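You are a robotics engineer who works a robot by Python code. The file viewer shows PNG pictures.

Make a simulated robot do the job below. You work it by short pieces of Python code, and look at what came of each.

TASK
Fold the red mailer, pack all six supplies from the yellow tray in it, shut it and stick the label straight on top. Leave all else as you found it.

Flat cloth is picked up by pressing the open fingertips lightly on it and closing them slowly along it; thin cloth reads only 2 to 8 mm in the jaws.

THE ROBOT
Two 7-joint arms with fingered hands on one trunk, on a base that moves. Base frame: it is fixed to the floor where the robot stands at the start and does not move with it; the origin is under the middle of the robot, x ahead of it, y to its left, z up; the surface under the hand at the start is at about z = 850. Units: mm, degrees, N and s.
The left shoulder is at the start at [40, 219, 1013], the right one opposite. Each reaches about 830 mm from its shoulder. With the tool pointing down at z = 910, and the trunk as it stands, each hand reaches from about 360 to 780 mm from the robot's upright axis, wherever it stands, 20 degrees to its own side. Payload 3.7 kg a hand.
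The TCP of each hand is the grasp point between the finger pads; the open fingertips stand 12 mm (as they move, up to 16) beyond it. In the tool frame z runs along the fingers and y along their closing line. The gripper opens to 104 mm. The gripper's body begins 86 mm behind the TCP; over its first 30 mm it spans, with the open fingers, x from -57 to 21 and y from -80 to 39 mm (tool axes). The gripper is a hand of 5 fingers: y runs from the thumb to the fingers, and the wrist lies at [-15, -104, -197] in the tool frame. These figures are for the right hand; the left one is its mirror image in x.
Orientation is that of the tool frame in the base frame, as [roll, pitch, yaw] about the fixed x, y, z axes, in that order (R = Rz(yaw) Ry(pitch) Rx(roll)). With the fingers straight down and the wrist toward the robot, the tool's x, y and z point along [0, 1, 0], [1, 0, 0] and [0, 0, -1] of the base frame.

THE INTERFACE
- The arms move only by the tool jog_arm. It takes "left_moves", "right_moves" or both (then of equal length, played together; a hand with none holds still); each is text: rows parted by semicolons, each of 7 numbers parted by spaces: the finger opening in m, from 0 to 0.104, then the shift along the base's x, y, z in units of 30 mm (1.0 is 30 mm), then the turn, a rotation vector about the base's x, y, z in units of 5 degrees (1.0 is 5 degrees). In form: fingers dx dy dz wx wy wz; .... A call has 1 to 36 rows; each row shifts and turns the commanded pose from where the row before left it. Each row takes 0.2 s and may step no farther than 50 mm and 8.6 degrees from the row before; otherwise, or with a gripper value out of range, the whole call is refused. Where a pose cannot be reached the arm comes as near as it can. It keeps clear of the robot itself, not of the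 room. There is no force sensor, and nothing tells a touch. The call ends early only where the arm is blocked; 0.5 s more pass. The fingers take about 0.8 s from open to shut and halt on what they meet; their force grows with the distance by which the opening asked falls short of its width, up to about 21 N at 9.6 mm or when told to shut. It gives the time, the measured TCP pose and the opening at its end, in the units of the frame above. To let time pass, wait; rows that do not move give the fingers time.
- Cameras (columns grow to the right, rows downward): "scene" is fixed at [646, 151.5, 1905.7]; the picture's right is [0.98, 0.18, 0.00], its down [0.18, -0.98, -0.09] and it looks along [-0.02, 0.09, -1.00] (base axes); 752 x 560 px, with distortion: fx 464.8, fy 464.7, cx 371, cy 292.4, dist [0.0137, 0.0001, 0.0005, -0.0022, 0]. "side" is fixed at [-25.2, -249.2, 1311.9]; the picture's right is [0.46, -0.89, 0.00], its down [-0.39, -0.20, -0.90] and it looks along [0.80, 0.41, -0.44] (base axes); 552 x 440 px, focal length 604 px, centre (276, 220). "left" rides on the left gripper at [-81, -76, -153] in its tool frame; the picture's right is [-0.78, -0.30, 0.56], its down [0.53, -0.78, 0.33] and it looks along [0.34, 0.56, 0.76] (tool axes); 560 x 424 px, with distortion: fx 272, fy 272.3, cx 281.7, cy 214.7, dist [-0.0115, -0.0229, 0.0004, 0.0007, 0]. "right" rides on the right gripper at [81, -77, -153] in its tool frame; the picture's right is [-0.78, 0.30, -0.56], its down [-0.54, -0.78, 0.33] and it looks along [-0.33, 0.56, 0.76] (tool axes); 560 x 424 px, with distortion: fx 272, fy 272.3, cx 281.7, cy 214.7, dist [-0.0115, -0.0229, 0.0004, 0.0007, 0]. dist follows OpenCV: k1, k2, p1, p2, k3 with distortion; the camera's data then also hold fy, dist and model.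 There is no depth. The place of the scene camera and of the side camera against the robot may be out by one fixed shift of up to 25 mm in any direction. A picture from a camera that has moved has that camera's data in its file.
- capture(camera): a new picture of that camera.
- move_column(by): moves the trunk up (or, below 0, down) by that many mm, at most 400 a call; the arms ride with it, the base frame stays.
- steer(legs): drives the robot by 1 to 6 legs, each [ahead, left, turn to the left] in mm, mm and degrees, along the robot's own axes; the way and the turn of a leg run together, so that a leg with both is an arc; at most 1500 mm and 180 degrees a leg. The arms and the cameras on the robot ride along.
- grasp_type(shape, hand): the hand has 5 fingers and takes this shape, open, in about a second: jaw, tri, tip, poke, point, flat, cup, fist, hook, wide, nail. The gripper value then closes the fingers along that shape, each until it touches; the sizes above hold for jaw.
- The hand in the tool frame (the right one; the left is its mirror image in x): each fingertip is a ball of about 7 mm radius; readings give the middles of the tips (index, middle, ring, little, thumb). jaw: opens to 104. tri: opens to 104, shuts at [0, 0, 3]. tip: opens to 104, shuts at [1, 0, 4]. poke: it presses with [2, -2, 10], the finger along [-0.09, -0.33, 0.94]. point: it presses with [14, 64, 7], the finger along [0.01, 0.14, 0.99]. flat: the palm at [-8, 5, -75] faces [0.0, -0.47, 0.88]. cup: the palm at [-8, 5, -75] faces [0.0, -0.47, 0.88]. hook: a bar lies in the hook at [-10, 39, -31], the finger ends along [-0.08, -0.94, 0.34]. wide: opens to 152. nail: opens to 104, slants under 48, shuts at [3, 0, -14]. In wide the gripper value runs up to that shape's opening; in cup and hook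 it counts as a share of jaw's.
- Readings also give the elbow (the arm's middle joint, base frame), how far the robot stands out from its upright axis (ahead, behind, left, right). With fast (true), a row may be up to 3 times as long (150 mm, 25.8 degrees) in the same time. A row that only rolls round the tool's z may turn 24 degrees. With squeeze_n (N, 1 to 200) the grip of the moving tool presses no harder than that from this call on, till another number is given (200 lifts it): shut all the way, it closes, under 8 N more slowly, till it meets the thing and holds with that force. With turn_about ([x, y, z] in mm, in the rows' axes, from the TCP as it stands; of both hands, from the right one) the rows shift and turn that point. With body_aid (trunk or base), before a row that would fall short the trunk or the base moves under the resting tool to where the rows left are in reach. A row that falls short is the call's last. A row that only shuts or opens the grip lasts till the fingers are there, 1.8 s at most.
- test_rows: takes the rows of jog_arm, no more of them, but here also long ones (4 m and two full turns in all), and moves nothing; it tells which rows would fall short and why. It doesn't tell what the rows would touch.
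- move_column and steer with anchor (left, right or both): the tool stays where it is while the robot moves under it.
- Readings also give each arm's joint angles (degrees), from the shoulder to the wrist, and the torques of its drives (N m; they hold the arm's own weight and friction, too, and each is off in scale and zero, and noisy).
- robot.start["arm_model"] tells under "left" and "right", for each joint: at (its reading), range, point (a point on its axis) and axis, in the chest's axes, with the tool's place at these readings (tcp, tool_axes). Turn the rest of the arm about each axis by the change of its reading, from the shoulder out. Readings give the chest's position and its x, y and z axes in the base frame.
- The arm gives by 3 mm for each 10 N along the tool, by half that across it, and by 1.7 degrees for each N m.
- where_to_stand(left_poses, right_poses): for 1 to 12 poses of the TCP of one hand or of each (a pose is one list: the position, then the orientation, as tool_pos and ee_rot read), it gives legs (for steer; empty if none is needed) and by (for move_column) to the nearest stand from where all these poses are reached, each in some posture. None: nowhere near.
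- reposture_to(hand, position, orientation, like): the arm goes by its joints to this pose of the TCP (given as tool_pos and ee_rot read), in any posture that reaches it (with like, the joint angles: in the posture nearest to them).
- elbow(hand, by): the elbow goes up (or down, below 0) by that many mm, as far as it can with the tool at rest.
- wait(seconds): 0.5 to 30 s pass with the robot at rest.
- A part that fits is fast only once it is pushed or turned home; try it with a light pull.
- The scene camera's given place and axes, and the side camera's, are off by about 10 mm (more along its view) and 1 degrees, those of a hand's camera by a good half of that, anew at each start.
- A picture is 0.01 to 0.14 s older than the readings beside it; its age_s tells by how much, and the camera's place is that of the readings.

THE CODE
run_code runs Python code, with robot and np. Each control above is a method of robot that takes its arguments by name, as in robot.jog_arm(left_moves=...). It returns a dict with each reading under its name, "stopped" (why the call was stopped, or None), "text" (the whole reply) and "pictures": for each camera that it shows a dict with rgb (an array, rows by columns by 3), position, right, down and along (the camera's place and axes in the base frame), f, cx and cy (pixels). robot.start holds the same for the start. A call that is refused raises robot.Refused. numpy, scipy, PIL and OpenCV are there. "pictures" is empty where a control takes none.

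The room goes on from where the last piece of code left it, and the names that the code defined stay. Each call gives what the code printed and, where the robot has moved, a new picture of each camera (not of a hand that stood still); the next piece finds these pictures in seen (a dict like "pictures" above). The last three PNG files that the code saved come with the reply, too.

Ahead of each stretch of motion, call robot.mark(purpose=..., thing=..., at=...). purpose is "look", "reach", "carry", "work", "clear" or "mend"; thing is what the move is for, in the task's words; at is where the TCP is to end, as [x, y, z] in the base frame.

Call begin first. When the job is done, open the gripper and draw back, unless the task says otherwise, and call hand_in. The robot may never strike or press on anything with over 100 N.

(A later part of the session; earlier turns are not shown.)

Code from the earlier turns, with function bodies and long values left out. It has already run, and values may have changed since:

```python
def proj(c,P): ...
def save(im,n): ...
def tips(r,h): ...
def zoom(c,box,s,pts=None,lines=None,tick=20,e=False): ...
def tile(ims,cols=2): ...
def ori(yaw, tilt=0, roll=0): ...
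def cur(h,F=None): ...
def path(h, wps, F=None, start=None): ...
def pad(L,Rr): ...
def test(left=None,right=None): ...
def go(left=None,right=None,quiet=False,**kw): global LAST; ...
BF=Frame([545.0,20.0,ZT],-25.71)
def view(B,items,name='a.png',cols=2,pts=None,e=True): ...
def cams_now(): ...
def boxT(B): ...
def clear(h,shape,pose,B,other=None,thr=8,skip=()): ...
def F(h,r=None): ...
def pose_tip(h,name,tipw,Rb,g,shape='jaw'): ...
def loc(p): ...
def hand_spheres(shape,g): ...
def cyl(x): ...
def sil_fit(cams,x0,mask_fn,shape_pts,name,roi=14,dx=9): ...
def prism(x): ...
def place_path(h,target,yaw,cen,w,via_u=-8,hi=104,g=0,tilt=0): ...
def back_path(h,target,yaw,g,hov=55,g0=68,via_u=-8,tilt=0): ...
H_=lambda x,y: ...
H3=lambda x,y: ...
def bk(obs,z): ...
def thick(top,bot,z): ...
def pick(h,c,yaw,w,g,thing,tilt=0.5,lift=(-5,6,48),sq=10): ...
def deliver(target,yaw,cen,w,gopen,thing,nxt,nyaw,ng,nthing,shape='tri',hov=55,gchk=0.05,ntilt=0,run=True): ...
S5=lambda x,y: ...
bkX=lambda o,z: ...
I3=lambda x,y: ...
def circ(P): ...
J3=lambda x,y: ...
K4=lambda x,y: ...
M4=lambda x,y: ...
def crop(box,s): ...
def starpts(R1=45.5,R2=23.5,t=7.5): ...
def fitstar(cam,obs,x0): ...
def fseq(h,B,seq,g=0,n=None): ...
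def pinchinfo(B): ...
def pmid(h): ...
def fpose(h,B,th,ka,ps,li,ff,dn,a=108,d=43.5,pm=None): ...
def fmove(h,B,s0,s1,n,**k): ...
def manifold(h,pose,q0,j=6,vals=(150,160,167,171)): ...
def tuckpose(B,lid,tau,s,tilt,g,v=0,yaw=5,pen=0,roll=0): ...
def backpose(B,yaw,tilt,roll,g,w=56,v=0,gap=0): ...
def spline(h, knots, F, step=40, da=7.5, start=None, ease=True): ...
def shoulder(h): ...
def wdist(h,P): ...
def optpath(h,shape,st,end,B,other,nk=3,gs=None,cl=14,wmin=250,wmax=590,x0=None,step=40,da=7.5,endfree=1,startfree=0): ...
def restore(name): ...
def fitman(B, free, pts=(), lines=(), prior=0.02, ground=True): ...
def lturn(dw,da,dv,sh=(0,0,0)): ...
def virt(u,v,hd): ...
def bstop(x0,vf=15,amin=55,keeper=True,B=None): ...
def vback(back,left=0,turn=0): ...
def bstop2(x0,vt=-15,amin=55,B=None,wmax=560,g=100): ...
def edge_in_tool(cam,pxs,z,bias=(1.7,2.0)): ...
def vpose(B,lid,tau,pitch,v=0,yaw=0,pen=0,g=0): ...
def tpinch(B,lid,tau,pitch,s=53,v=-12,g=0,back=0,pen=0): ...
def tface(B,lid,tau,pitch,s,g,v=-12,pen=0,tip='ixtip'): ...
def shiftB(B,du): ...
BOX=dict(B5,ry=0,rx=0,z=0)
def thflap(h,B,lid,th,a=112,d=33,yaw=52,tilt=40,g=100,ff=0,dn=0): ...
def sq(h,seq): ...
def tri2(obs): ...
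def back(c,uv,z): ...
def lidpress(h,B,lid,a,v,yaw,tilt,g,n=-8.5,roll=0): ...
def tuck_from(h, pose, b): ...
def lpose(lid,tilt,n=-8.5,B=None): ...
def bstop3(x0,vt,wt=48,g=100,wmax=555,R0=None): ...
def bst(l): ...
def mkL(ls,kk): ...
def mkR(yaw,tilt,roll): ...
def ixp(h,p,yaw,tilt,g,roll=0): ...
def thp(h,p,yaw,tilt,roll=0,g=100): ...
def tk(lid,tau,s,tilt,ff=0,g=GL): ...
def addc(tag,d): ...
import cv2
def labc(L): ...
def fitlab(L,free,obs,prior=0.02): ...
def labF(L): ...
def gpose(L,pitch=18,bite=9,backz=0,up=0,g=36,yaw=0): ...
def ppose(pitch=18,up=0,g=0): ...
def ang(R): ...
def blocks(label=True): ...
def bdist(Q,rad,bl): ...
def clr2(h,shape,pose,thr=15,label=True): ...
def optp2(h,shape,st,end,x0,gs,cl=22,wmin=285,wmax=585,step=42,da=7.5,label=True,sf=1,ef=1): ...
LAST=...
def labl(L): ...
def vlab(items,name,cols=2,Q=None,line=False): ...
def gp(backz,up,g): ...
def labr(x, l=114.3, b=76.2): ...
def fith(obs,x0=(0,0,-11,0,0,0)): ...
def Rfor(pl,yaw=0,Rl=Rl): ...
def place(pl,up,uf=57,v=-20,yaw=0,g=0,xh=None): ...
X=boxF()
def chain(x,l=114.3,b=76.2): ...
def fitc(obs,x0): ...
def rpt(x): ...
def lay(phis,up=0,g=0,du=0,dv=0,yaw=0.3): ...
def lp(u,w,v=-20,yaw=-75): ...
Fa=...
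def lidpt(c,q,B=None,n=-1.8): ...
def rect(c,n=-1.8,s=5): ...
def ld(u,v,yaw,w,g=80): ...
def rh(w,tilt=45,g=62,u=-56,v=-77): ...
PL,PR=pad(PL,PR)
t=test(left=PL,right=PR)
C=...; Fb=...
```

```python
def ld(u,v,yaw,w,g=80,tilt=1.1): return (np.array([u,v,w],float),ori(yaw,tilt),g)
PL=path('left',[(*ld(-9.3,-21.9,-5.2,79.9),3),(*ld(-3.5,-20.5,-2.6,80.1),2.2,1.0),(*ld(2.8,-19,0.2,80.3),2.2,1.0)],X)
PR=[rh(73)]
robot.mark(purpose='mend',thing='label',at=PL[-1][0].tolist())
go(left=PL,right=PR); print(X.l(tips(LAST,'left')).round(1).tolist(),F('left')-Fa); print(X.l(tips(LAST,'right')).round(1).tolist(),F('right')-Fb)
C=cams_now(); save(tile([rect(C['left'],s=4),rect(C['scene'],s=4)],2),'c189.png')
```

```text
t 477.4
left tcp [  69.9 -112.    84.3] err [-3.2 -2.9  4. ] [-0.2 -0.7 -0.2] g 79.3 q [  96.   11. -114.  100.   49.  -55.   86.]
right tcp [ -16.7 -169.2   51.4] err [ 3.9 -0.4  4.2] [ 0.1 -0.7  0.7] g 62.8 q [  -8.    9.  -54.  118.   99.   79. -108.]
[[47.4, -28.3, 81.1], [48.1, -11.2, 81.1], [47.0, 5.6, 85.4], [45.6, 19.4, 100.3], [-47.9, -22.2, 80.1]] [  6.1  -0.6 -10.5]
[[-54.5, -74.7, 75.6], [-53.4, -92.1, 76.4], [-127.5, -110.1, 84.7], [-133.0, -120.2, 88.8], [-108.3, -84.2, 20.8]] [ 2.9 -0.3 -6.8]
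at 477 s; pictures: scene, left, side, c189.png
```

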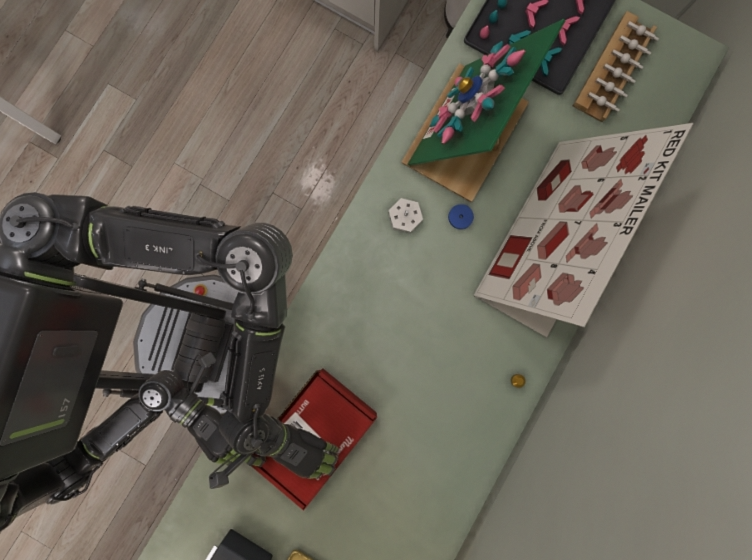

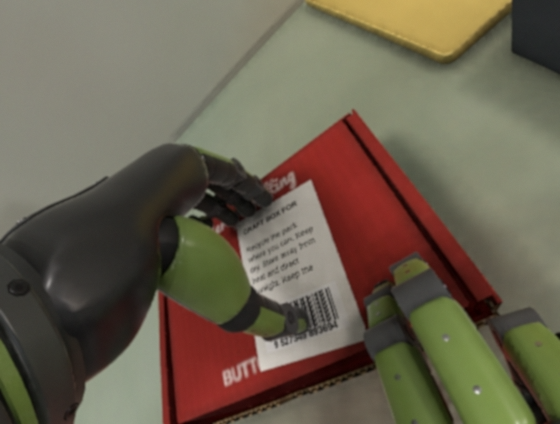

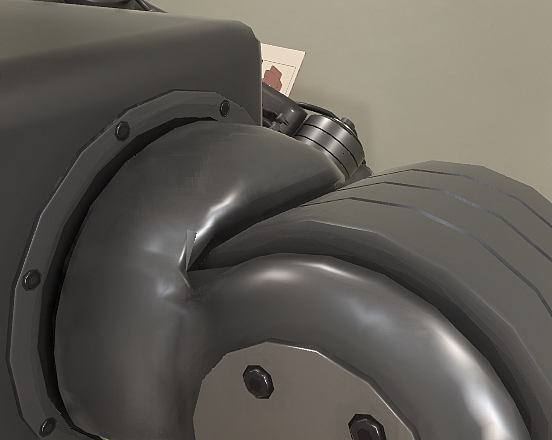

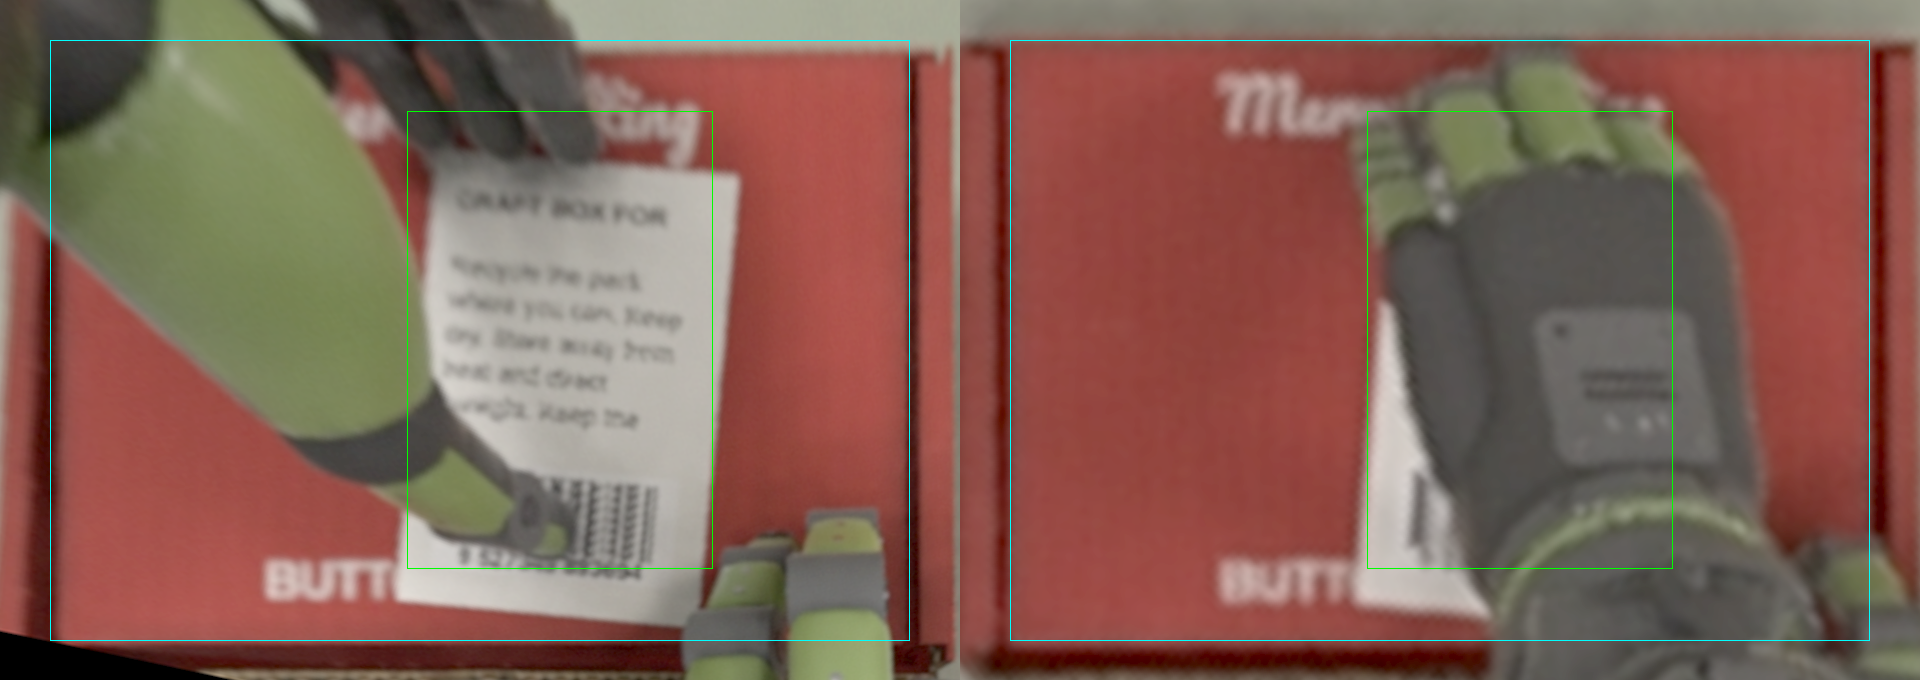

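```python
PL=path('left',[(*ld(-1,-20.5,-1,87),12),(*ld(-8,-21,-5.2,86),12),(*ld(-8,-21,-5.2,81),6),(*ld(-6.5,-19.5,-5.2,72.5),3)],X)
PL+=path('left',[(*ld(-4.5,-19,1.8,72.5),3,1.2)],X,start=loc(PL[-1]))
print(len(PL)); t=test(left=PL)
if 'every row' in t:
    robot.mark(purpose='mend',thing='label',at=PL[-1][0].tolist())
    go(left=PL); print(X.l(tips(LAST,'left')).round(1).tolist(),F('left')-Fa); print(X.l(tips(LAST,'right')).round(1).tolist(),F('right')-Fb)
    C=cams_now(); save(tile([rect(C['left'],s=4),rect(C['scene'],s=4)],2),'c190.png')
```

```text
12
12 rows: every row is in reach
left fingertips at the last pose, as now bent (base frame): [[595.0, -133.0, 918.0], [604.0, -119.0, 918.0], [610.0, -103.0, 922.0], [616.0, -90.0, 936.0], [513.0, -85.0, 918.0]]
t 480.5
left tcp [  65.3 -111.1   84. ] err [-0.6 -2.5 11.5] [-0.3 -1.  -0.9] g 81.3 q [  95.   11. -114.  101.   47.  -57.   88.]
right tcp [ -17.6 -169.2   51.6] err [ 3.  -0.4  4.4] [ 0.1 -0.6  0.8] g 62.9 q [  -8.    9.  -54.  117.   99.   79. -107.]
[[39.1, -26.2, 81.6], [42.2, -12.6, 83.4], [41.8, 6.9, 85.3], [41.1, 21.2, 100.2], [-53.0, -18.9, 78.8]] [  4.6   1.6 -20.2]
[[-55.1, -76.2, 75.8], [-54.5, -92.4, 75.2], [-128.3, -110.2, 85.0], [-133.7, -120.3, 89.1], [-109.2, -84.3, 21.1]] [ 1.5 -1.1 -6.7]
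at 481 s; pictures: scene, left, side, c190.png
```

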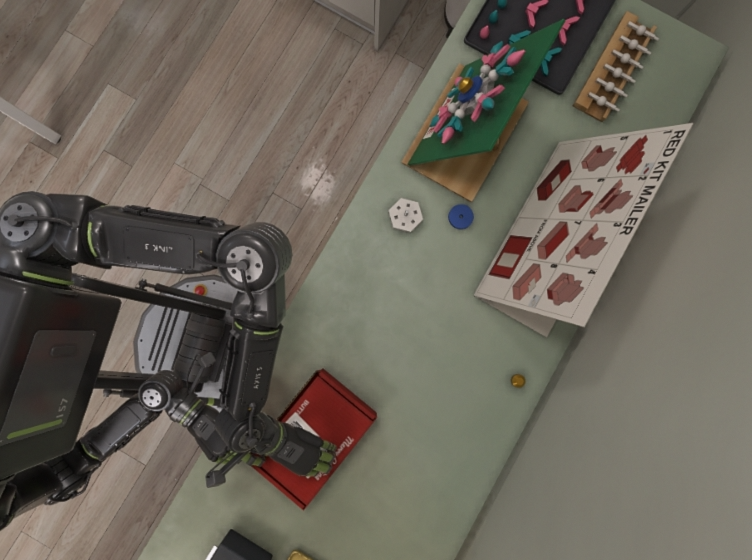

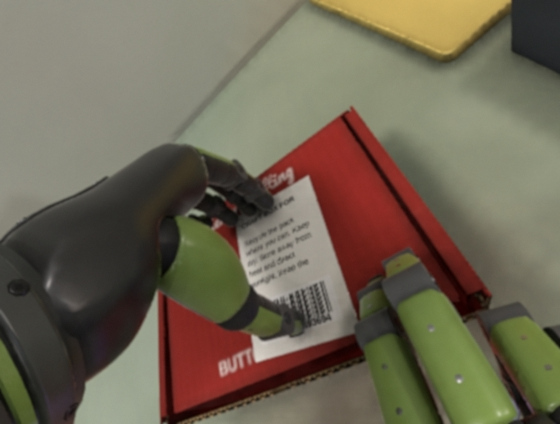

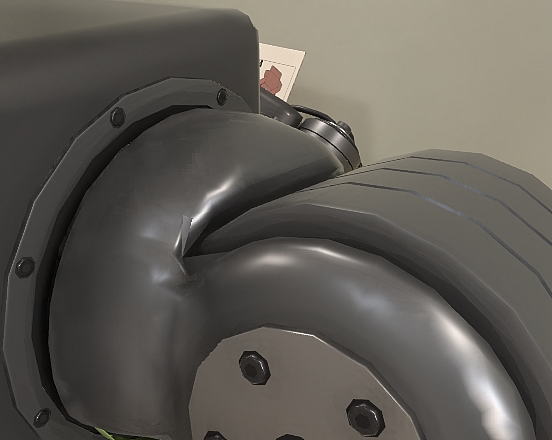

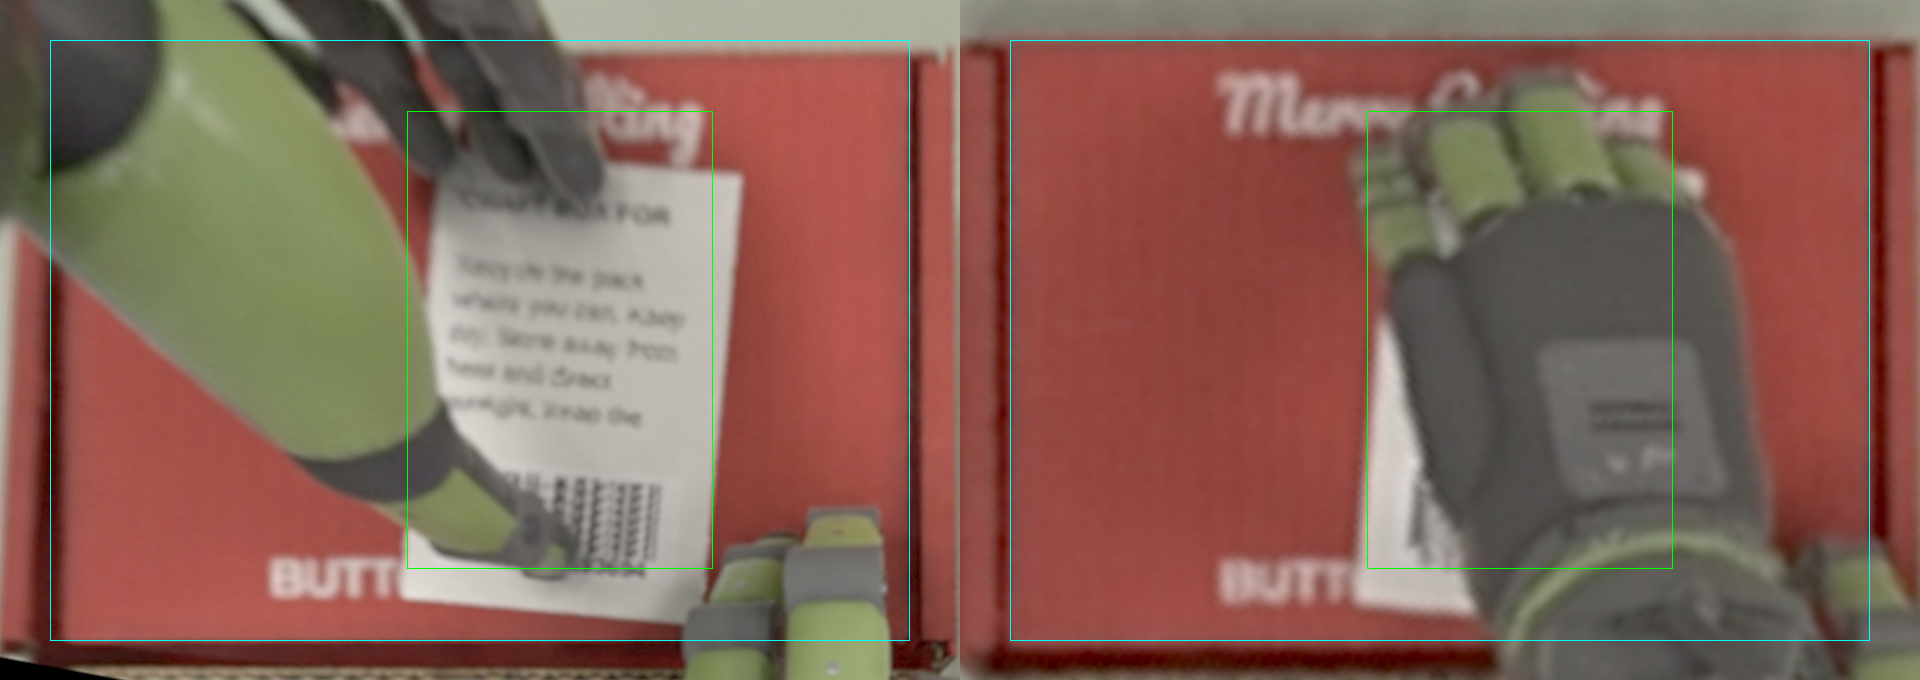

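```python
PL=path('left',[(*ld(-6,-20,1.5,80),8),(*ld(-12,-21,1,91),12),(*ld(-38,-22,0,94),27),(*ld(-56,-23,0,88),20),(*ld(-57,-23,0,82),6),(*ld(-57,-23,0,78.5),4),(*ld(-57,-23,0,76),3)],X)
p0,R0_,g0=cur('right',X)
PR=spline('right',[(p0+[-8,-2,17],R0_,68),(np.array([-98,-135,105.]),ori(2,50),88),(np.array([-62,-195,160.]),ori(4,58),104)],X,step=24,da=5)
PL,PR=pad(PL,PR)
for i in range(len(PL)):
    print(i,X.l(PL[i][0]).round(),clear('left','jaw',PL[i],BOX,other=('right','tri',PR[i]),thr=12),'|',X.l(PR[i][0]).round(),clr2('right','tri',PR[i],25,label=False))
print(wdist('right',PR)); t=test(left=PL,right=PR)
```

```text
0 [ -6. -20.  80.] {'lid': (-2, 'midtip')} | [-96. -86.  65.] {'box': (9, 'midtip')}
1 [ -9. -20.  86.] {'lid': (3, 'midtip')} | [-101.  -97.   80.] {}
2 [-12. -21.  91.] {'lid': (9, 'midtip')} | [-101. -115.   93.] {}
3 [-38. -22.  94.] {'fw': (11, 'thtip')} | [ -98. -134.  104.] {}
4 [-56. -23.  88.] {'lid': (7, 'midtip')} | [ -93. -151.  116.] {}
5 [-57. -23.  85.] {'lid': (4, 'midtip')} | [ -85. -166.  129.] {}
6 [-57. -23.  82.] {'lid': (1, 'midtip')} | [ -76. -179.  142.] {}
7 [-57. -23.  78.] {'lid': (-2, 'midtip')} | [ -66. -190.  155.] {}
8 [-57. -23.  76.] {'lid': (-5, 'midtip')} | [ -62. -195.  160.] {}
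[343, 327, 308, 290, 275, 262, 251, 241, 237]
9 rows: every row is in reach
left fingertips at the last pose, as now bent (base frame): [[544.0, -111.0, 922.0], [553.0, -100.0, 923.0], [563.0, -83.0, 926.0], [569.0, -71.0, 940.0], [467.0, -59.0, 921.0]]
right fingertips at the last pose, as now bent (base frame): [[447.0, -237.0, 1042.0], [440.0, -253.0, 1042.0], [366.0, -237.0, 1034.0], [355.0, -244.0, 1037.0], [406.0, -228.0, 977.0]]
at 481 s; pictures: scene, side
```

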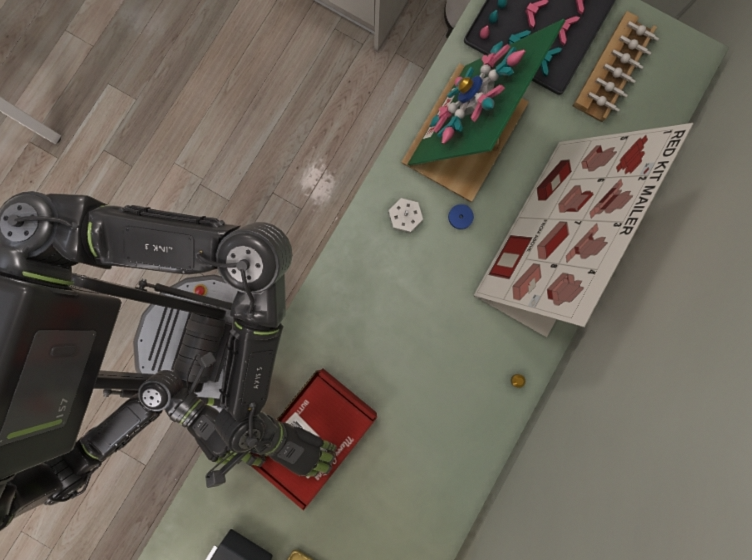

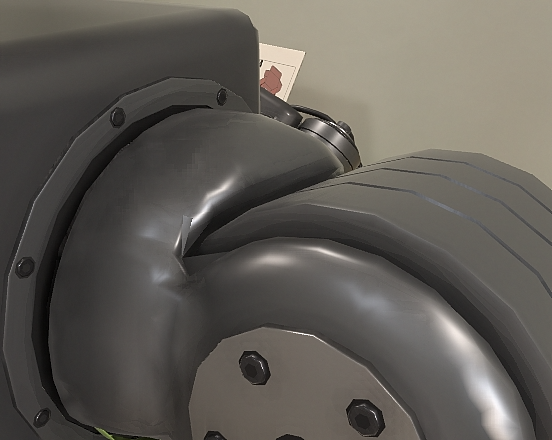

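```python
PR=spline('right',[(p0+[-8,-2,17],R0_,68),(np.array([-98,-135,105.]),ori(2,56),88),(np.array([-66,-198,165.]),ori(4,70),104)],X,step=24,da=5)
PL,PR=pad(PL,PR)
print([clr2('right','tri',p,25,label=False) for p in PR],wdist('right',PR)); t=test(left=PL,right=PR)
if 'every row' in t:
    robot.mark(purpose='work',thing='label',at=PL[-1][0].tolist())
    go(left=PL,right=PR); print(X.l(tips(LAST,'left')).round(1).tolist(),F('left')-Fa)
    C=cams_now(); save(tile([rect(C['left'],s=4),rect(C['scene'],s=4)],2),'c191.png')
```

```text
[{'box': (9, 'midtip')}, {}, {}, {}, {}, {}, {}, {}, {}] [343, 332, 318, 306, 296, 287, 279, 273, 271]
9 rows: every row is in reach
left fingertips at the last pose, as now bent (base frame): [[544.0, -111.0, 922.0], [553.0, -100.0, 923.0], [563.0, -83.0, 926.0], [569.0, -71.0, 940.0], [467.0, -59.0, 921.0]]
right fingertips at the last pose, as now bent (base frame): [[436.0, -235.0, 1051.0], [429.0, -251.0, 1051.0], [358.0, -236.0, 1028.0], [347.0, -243.0, 1030.0], [408.0, -232.0, 979.0]]
t 482.8
left tcp [  12.2 -110.1   81.7] err [-1.  -0.4  5.7] [ 0.2 -0.9  0.3] g 78.2 q [  96.   15. -115.  114.   42.  -63.   95.]
right tcp [  -2.7 -286.   166.8] err [ 2.7 -2.   1.8] [-0.2 -0.   0.5] g 101.4 q [-14.  37. -51. 137.  85.  78. -96.]
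[[-10.8, -30.1, 79.2], [-12.5, -12.8, 80.1], [-10.9, 4.5, 83.1], [-11.5, 18.6, 98.2], [-105.5, -23.5, 76.8]] [ 1.7 -0.3 -9.9]
at 483 s; pictures: scene, right, left, side, c191.png
```

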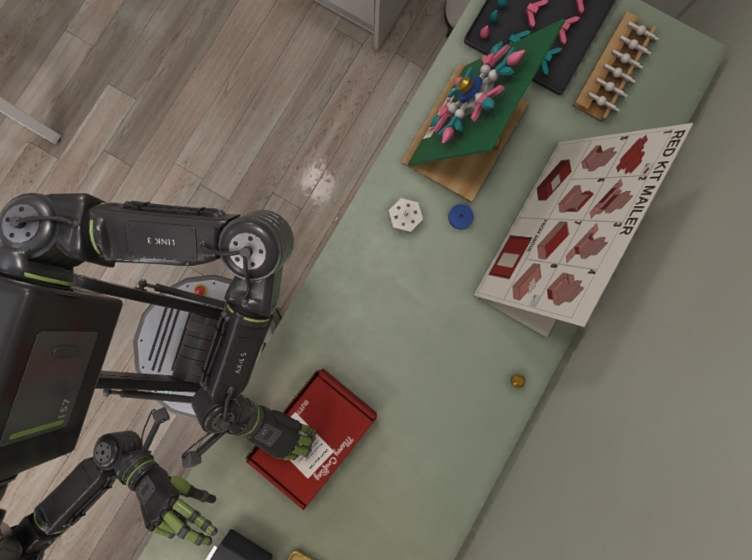

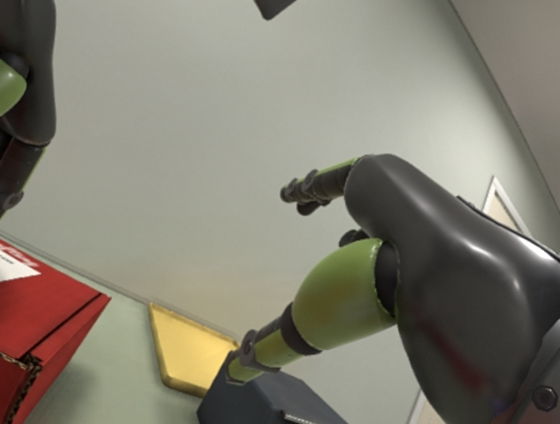

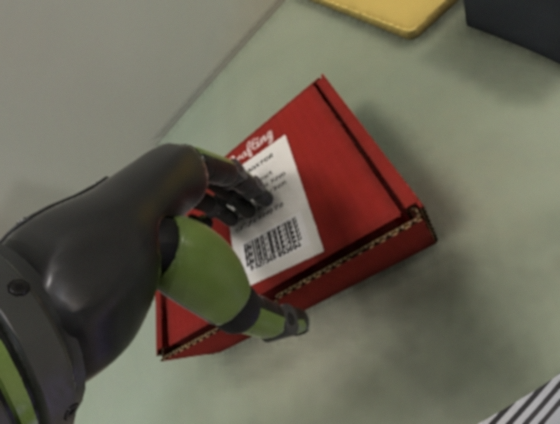

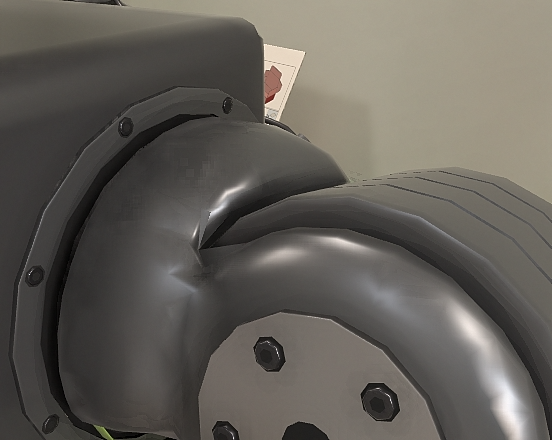

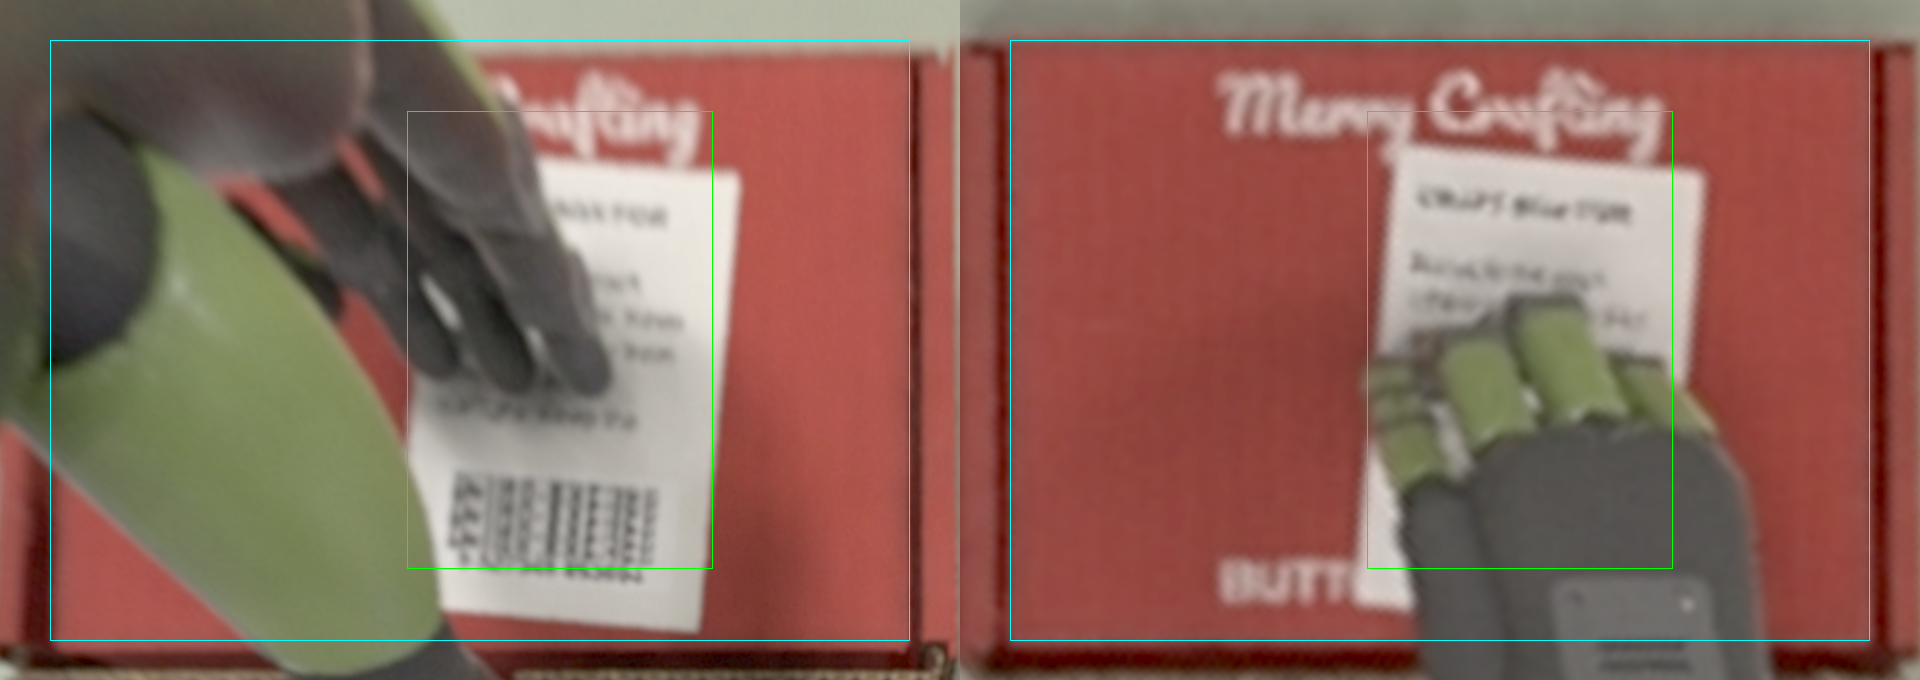

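```python
PL=path('left',[(*ld(-57,-23,0,92),16)],X)
PL+=spline('left',[(np.array([-58,15,140.]),ori(-8,4),94),(np.array([-60,165,205.]),ori(-38,16),104)],X,step=34,da=6,start=loc(PL[-1]))
print([clr2('left','jaw',p,20) for p in PL],wdist('left',PL),clear('left','jaw',PL[-1],BOX,thr=60)); t=test(left=PL)
if 'every row' in t:
    robot.mark(purpose='clear',thing='mailer',at=PL[-1][0].tolist())
    go(left=PL)
    C=cams_now(); save(tile([rect(C['left'],s=4),rect(C['scene'],s=4)],2),'c192.png')
```

```text
[{'box': (6, 'midtip')}, {}, {}, {}, {}, {}, {}, {}, {}, {}] [368, 356, 348, 343, 343, 349, 359, 375, 394, 403] {}
10 rows: every row is in reach
left fingertips at the last pose, as now bent (base frame): [[609.0, 36.0, 1063.0], [624.0, 44.0, 1064.0], [639.0, 51.0, 1067.0], [651.0, 60.0, 1081.0], [578.0, 123.0, 1038.0]]
t 485.9
left tcp [ 19.3  77.1 205.2] err [-1.2 -1.   0.2] [-0.   0.3  0.2] g 103.8 q [ 104.   57. -109.  106.  117.  -31.  -27.]
right tcp [  -3.4 -284.9  166.4] err [ 2.  -0.9  1.4] [-0.4 -0.   0.3] g 101.4 q [-13.  37. -52. 136.  85.  79. -96.]
at 486 s; pictures: scene, left, side, c192.png
```

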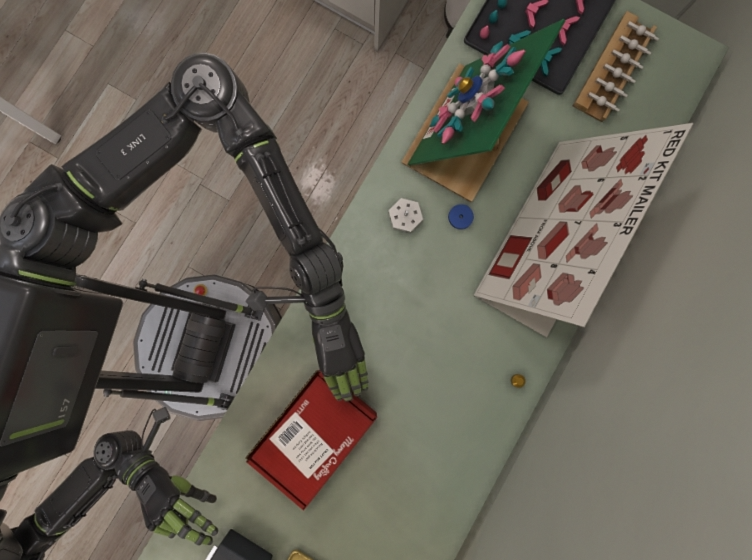

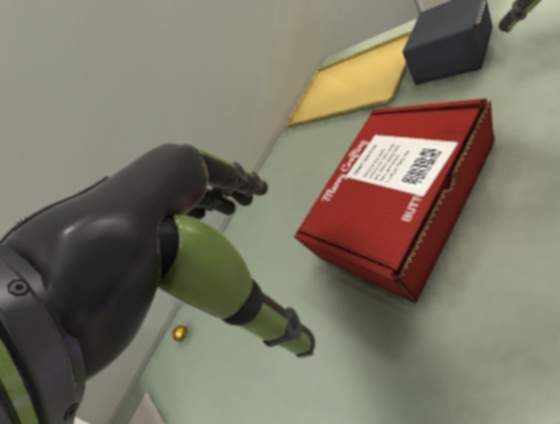

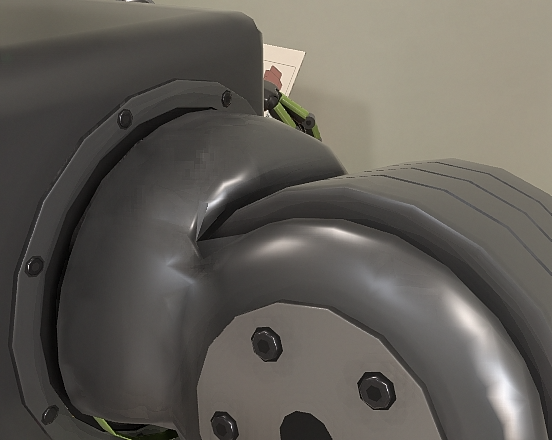

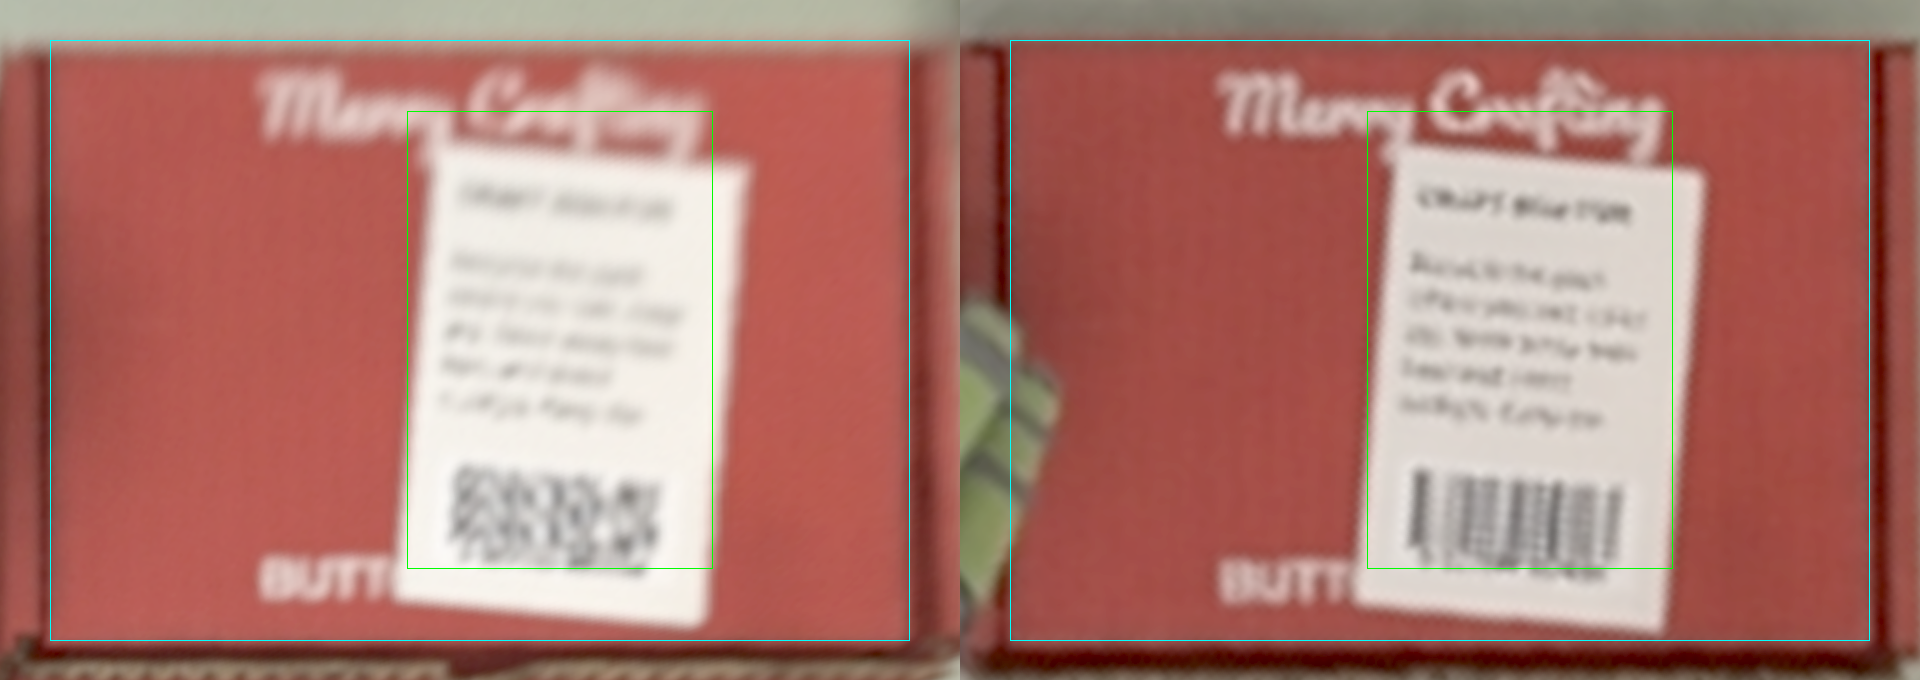

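```python
def edge_ang(im,s,p0,p1,hw=4,ch=1,dark=False):
    # straight-edge fit in a rectified picture; p=(u,v) lid coords
    from scipy.ndimage import map_coordinates, gaussian_filter
    g=gaussian_filter(im[...,ch].astype(float),1.5); p0,p1=np.array(p0,float),np.array(p1,float); d=(p1-p0)/np.linalg.norm(p1-p0); n=np.array([-d[1],d[0]]); P=[]
    for t in np.linspace(0,1,30):
        c=p0+(p1-p0)*t; o=np.linspace(-hw,hw,41); q=c+o[:,None]*n; val=map_coordinates(g,[(85-q[:,0])*s,(120-q[:,1])*s],order=1)
        w=(val.max()-val)**3 if dark else np.abs(np.gradient(val))**2; P.append(c+n*(w@o)/w.sum())
    P=np.array(P); e=np.linalg.svd(P-P.mean(0))[2][0]; e*=np.sign(e@d); return round(float((np.degrees(np.arctan2(e[1],e[0]))+45)%90-45),2)
def rect0(c,n=-1.8,s=5):
    u=np.arange(85,-85,-1/s); v=np.arange(120,-120,-1/s); U,V=np.meshgrid(u,v,indexing='ij'); R,t=boxT(BOX)['lid']
    P=np.c_[222.65-U.ravel(),V.ravel(),np.full(U.size,n)]@R.T+t; uv=np.nan_to_num(proj(c,P),nan=-10).astype(np.float32).reshape(*U.shape,2)
    return cv2.remap(c['rgb'],uv[...,0],uv[...,1],cv2.INTER_CUBIC)
for k in('scene','left'):
    im=rect0(C[k]); print(k,'label',edge_ang(im,5,(-45,19.3),(38,12)),edge_ang(im,5,(-62,-55.5),(36,-64.5)),edge_ang(im,5,(-65,12),(-71,-50)),'lid',edge_ang(im,5,(-60,-109),(60,-109),ch=0,dark=True),edge_ang(im,5,(73,-95),(73,-60)),edge_ang(im,5,(73.5,-95),(73.5,95)))
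s0=robot.start['pictures']['scene']['rgb']; s1=C['scene']['rgb']
save(tile([np.ascontiguousarray(s0),np.ascontiguousarray(s1),np.clip(np.abs(s0.astype(int)-s1.astype(int))*3,0,255).astype(np.uint8),cv2.resize(zoom(C['left'],(280,80,510,310),3,e=True),(560,560))],2),'c193.png')
print(LAST['left_grip_width'], LAST['right_grip_width'])
```

```text
scene label -5.32 -5.37 -5.04 lid 0.15 0.1 -0.06
left label -5.19 -5.23 -5.18 lid 0.69 0.15 0.04
103.8 101.4
at 486 s; pictures: c193.png
```

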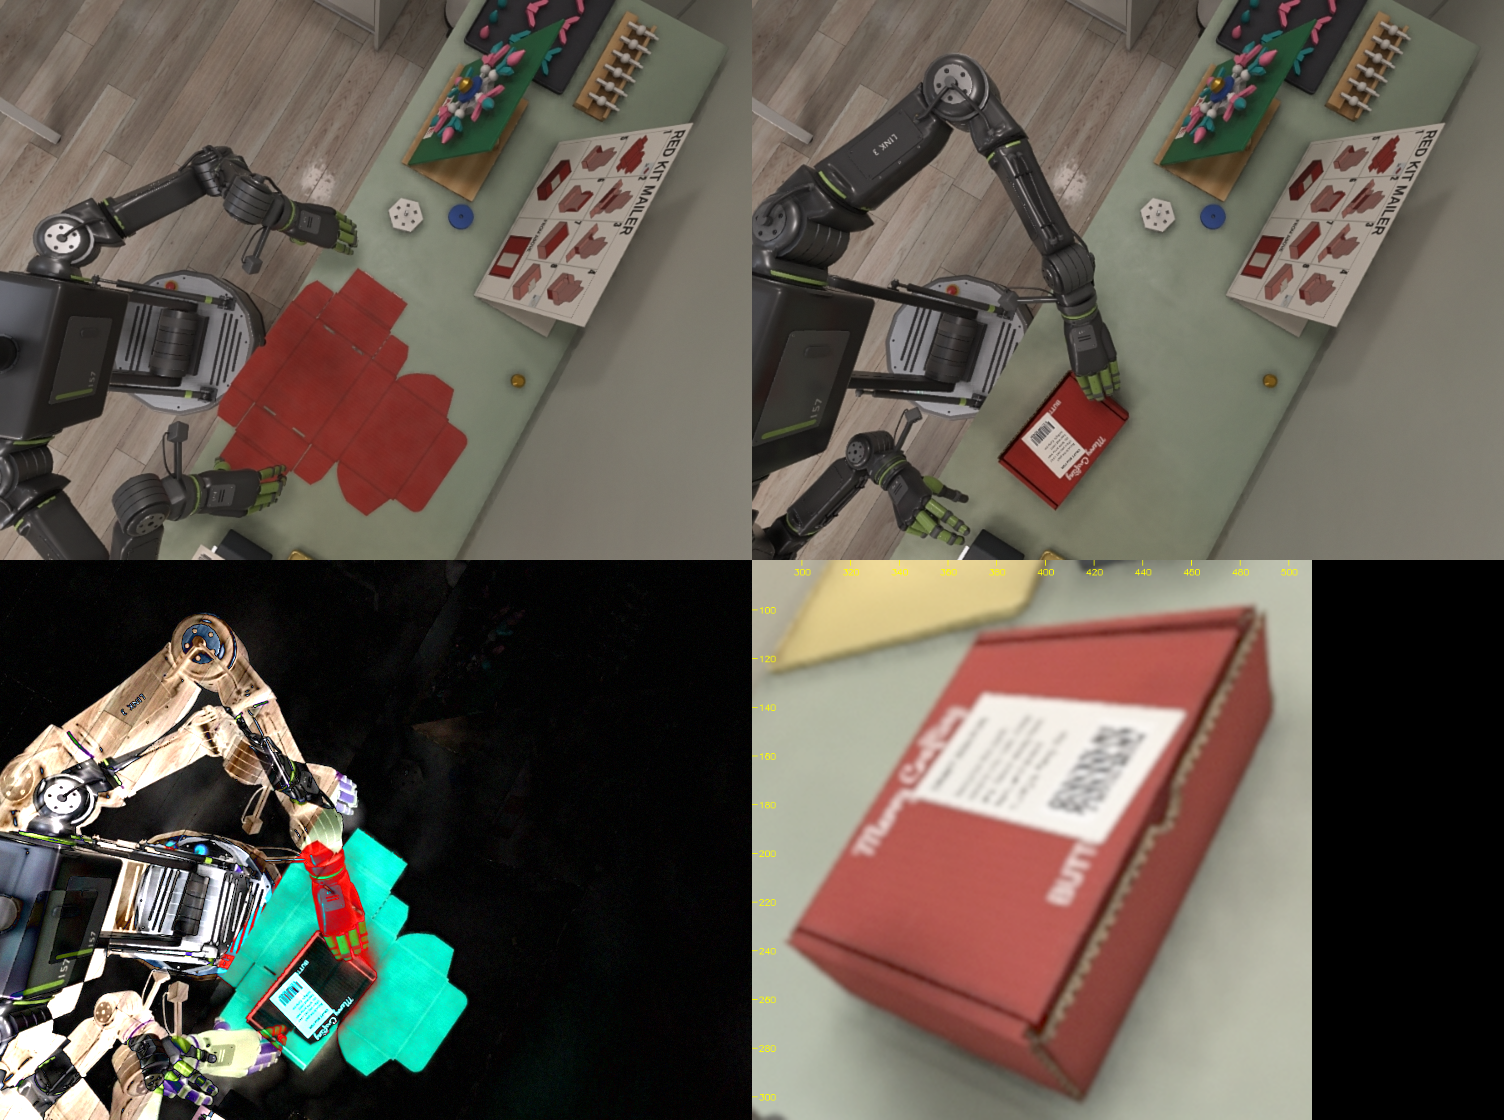

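Request:
hand_in()

```text
Handed in.
```

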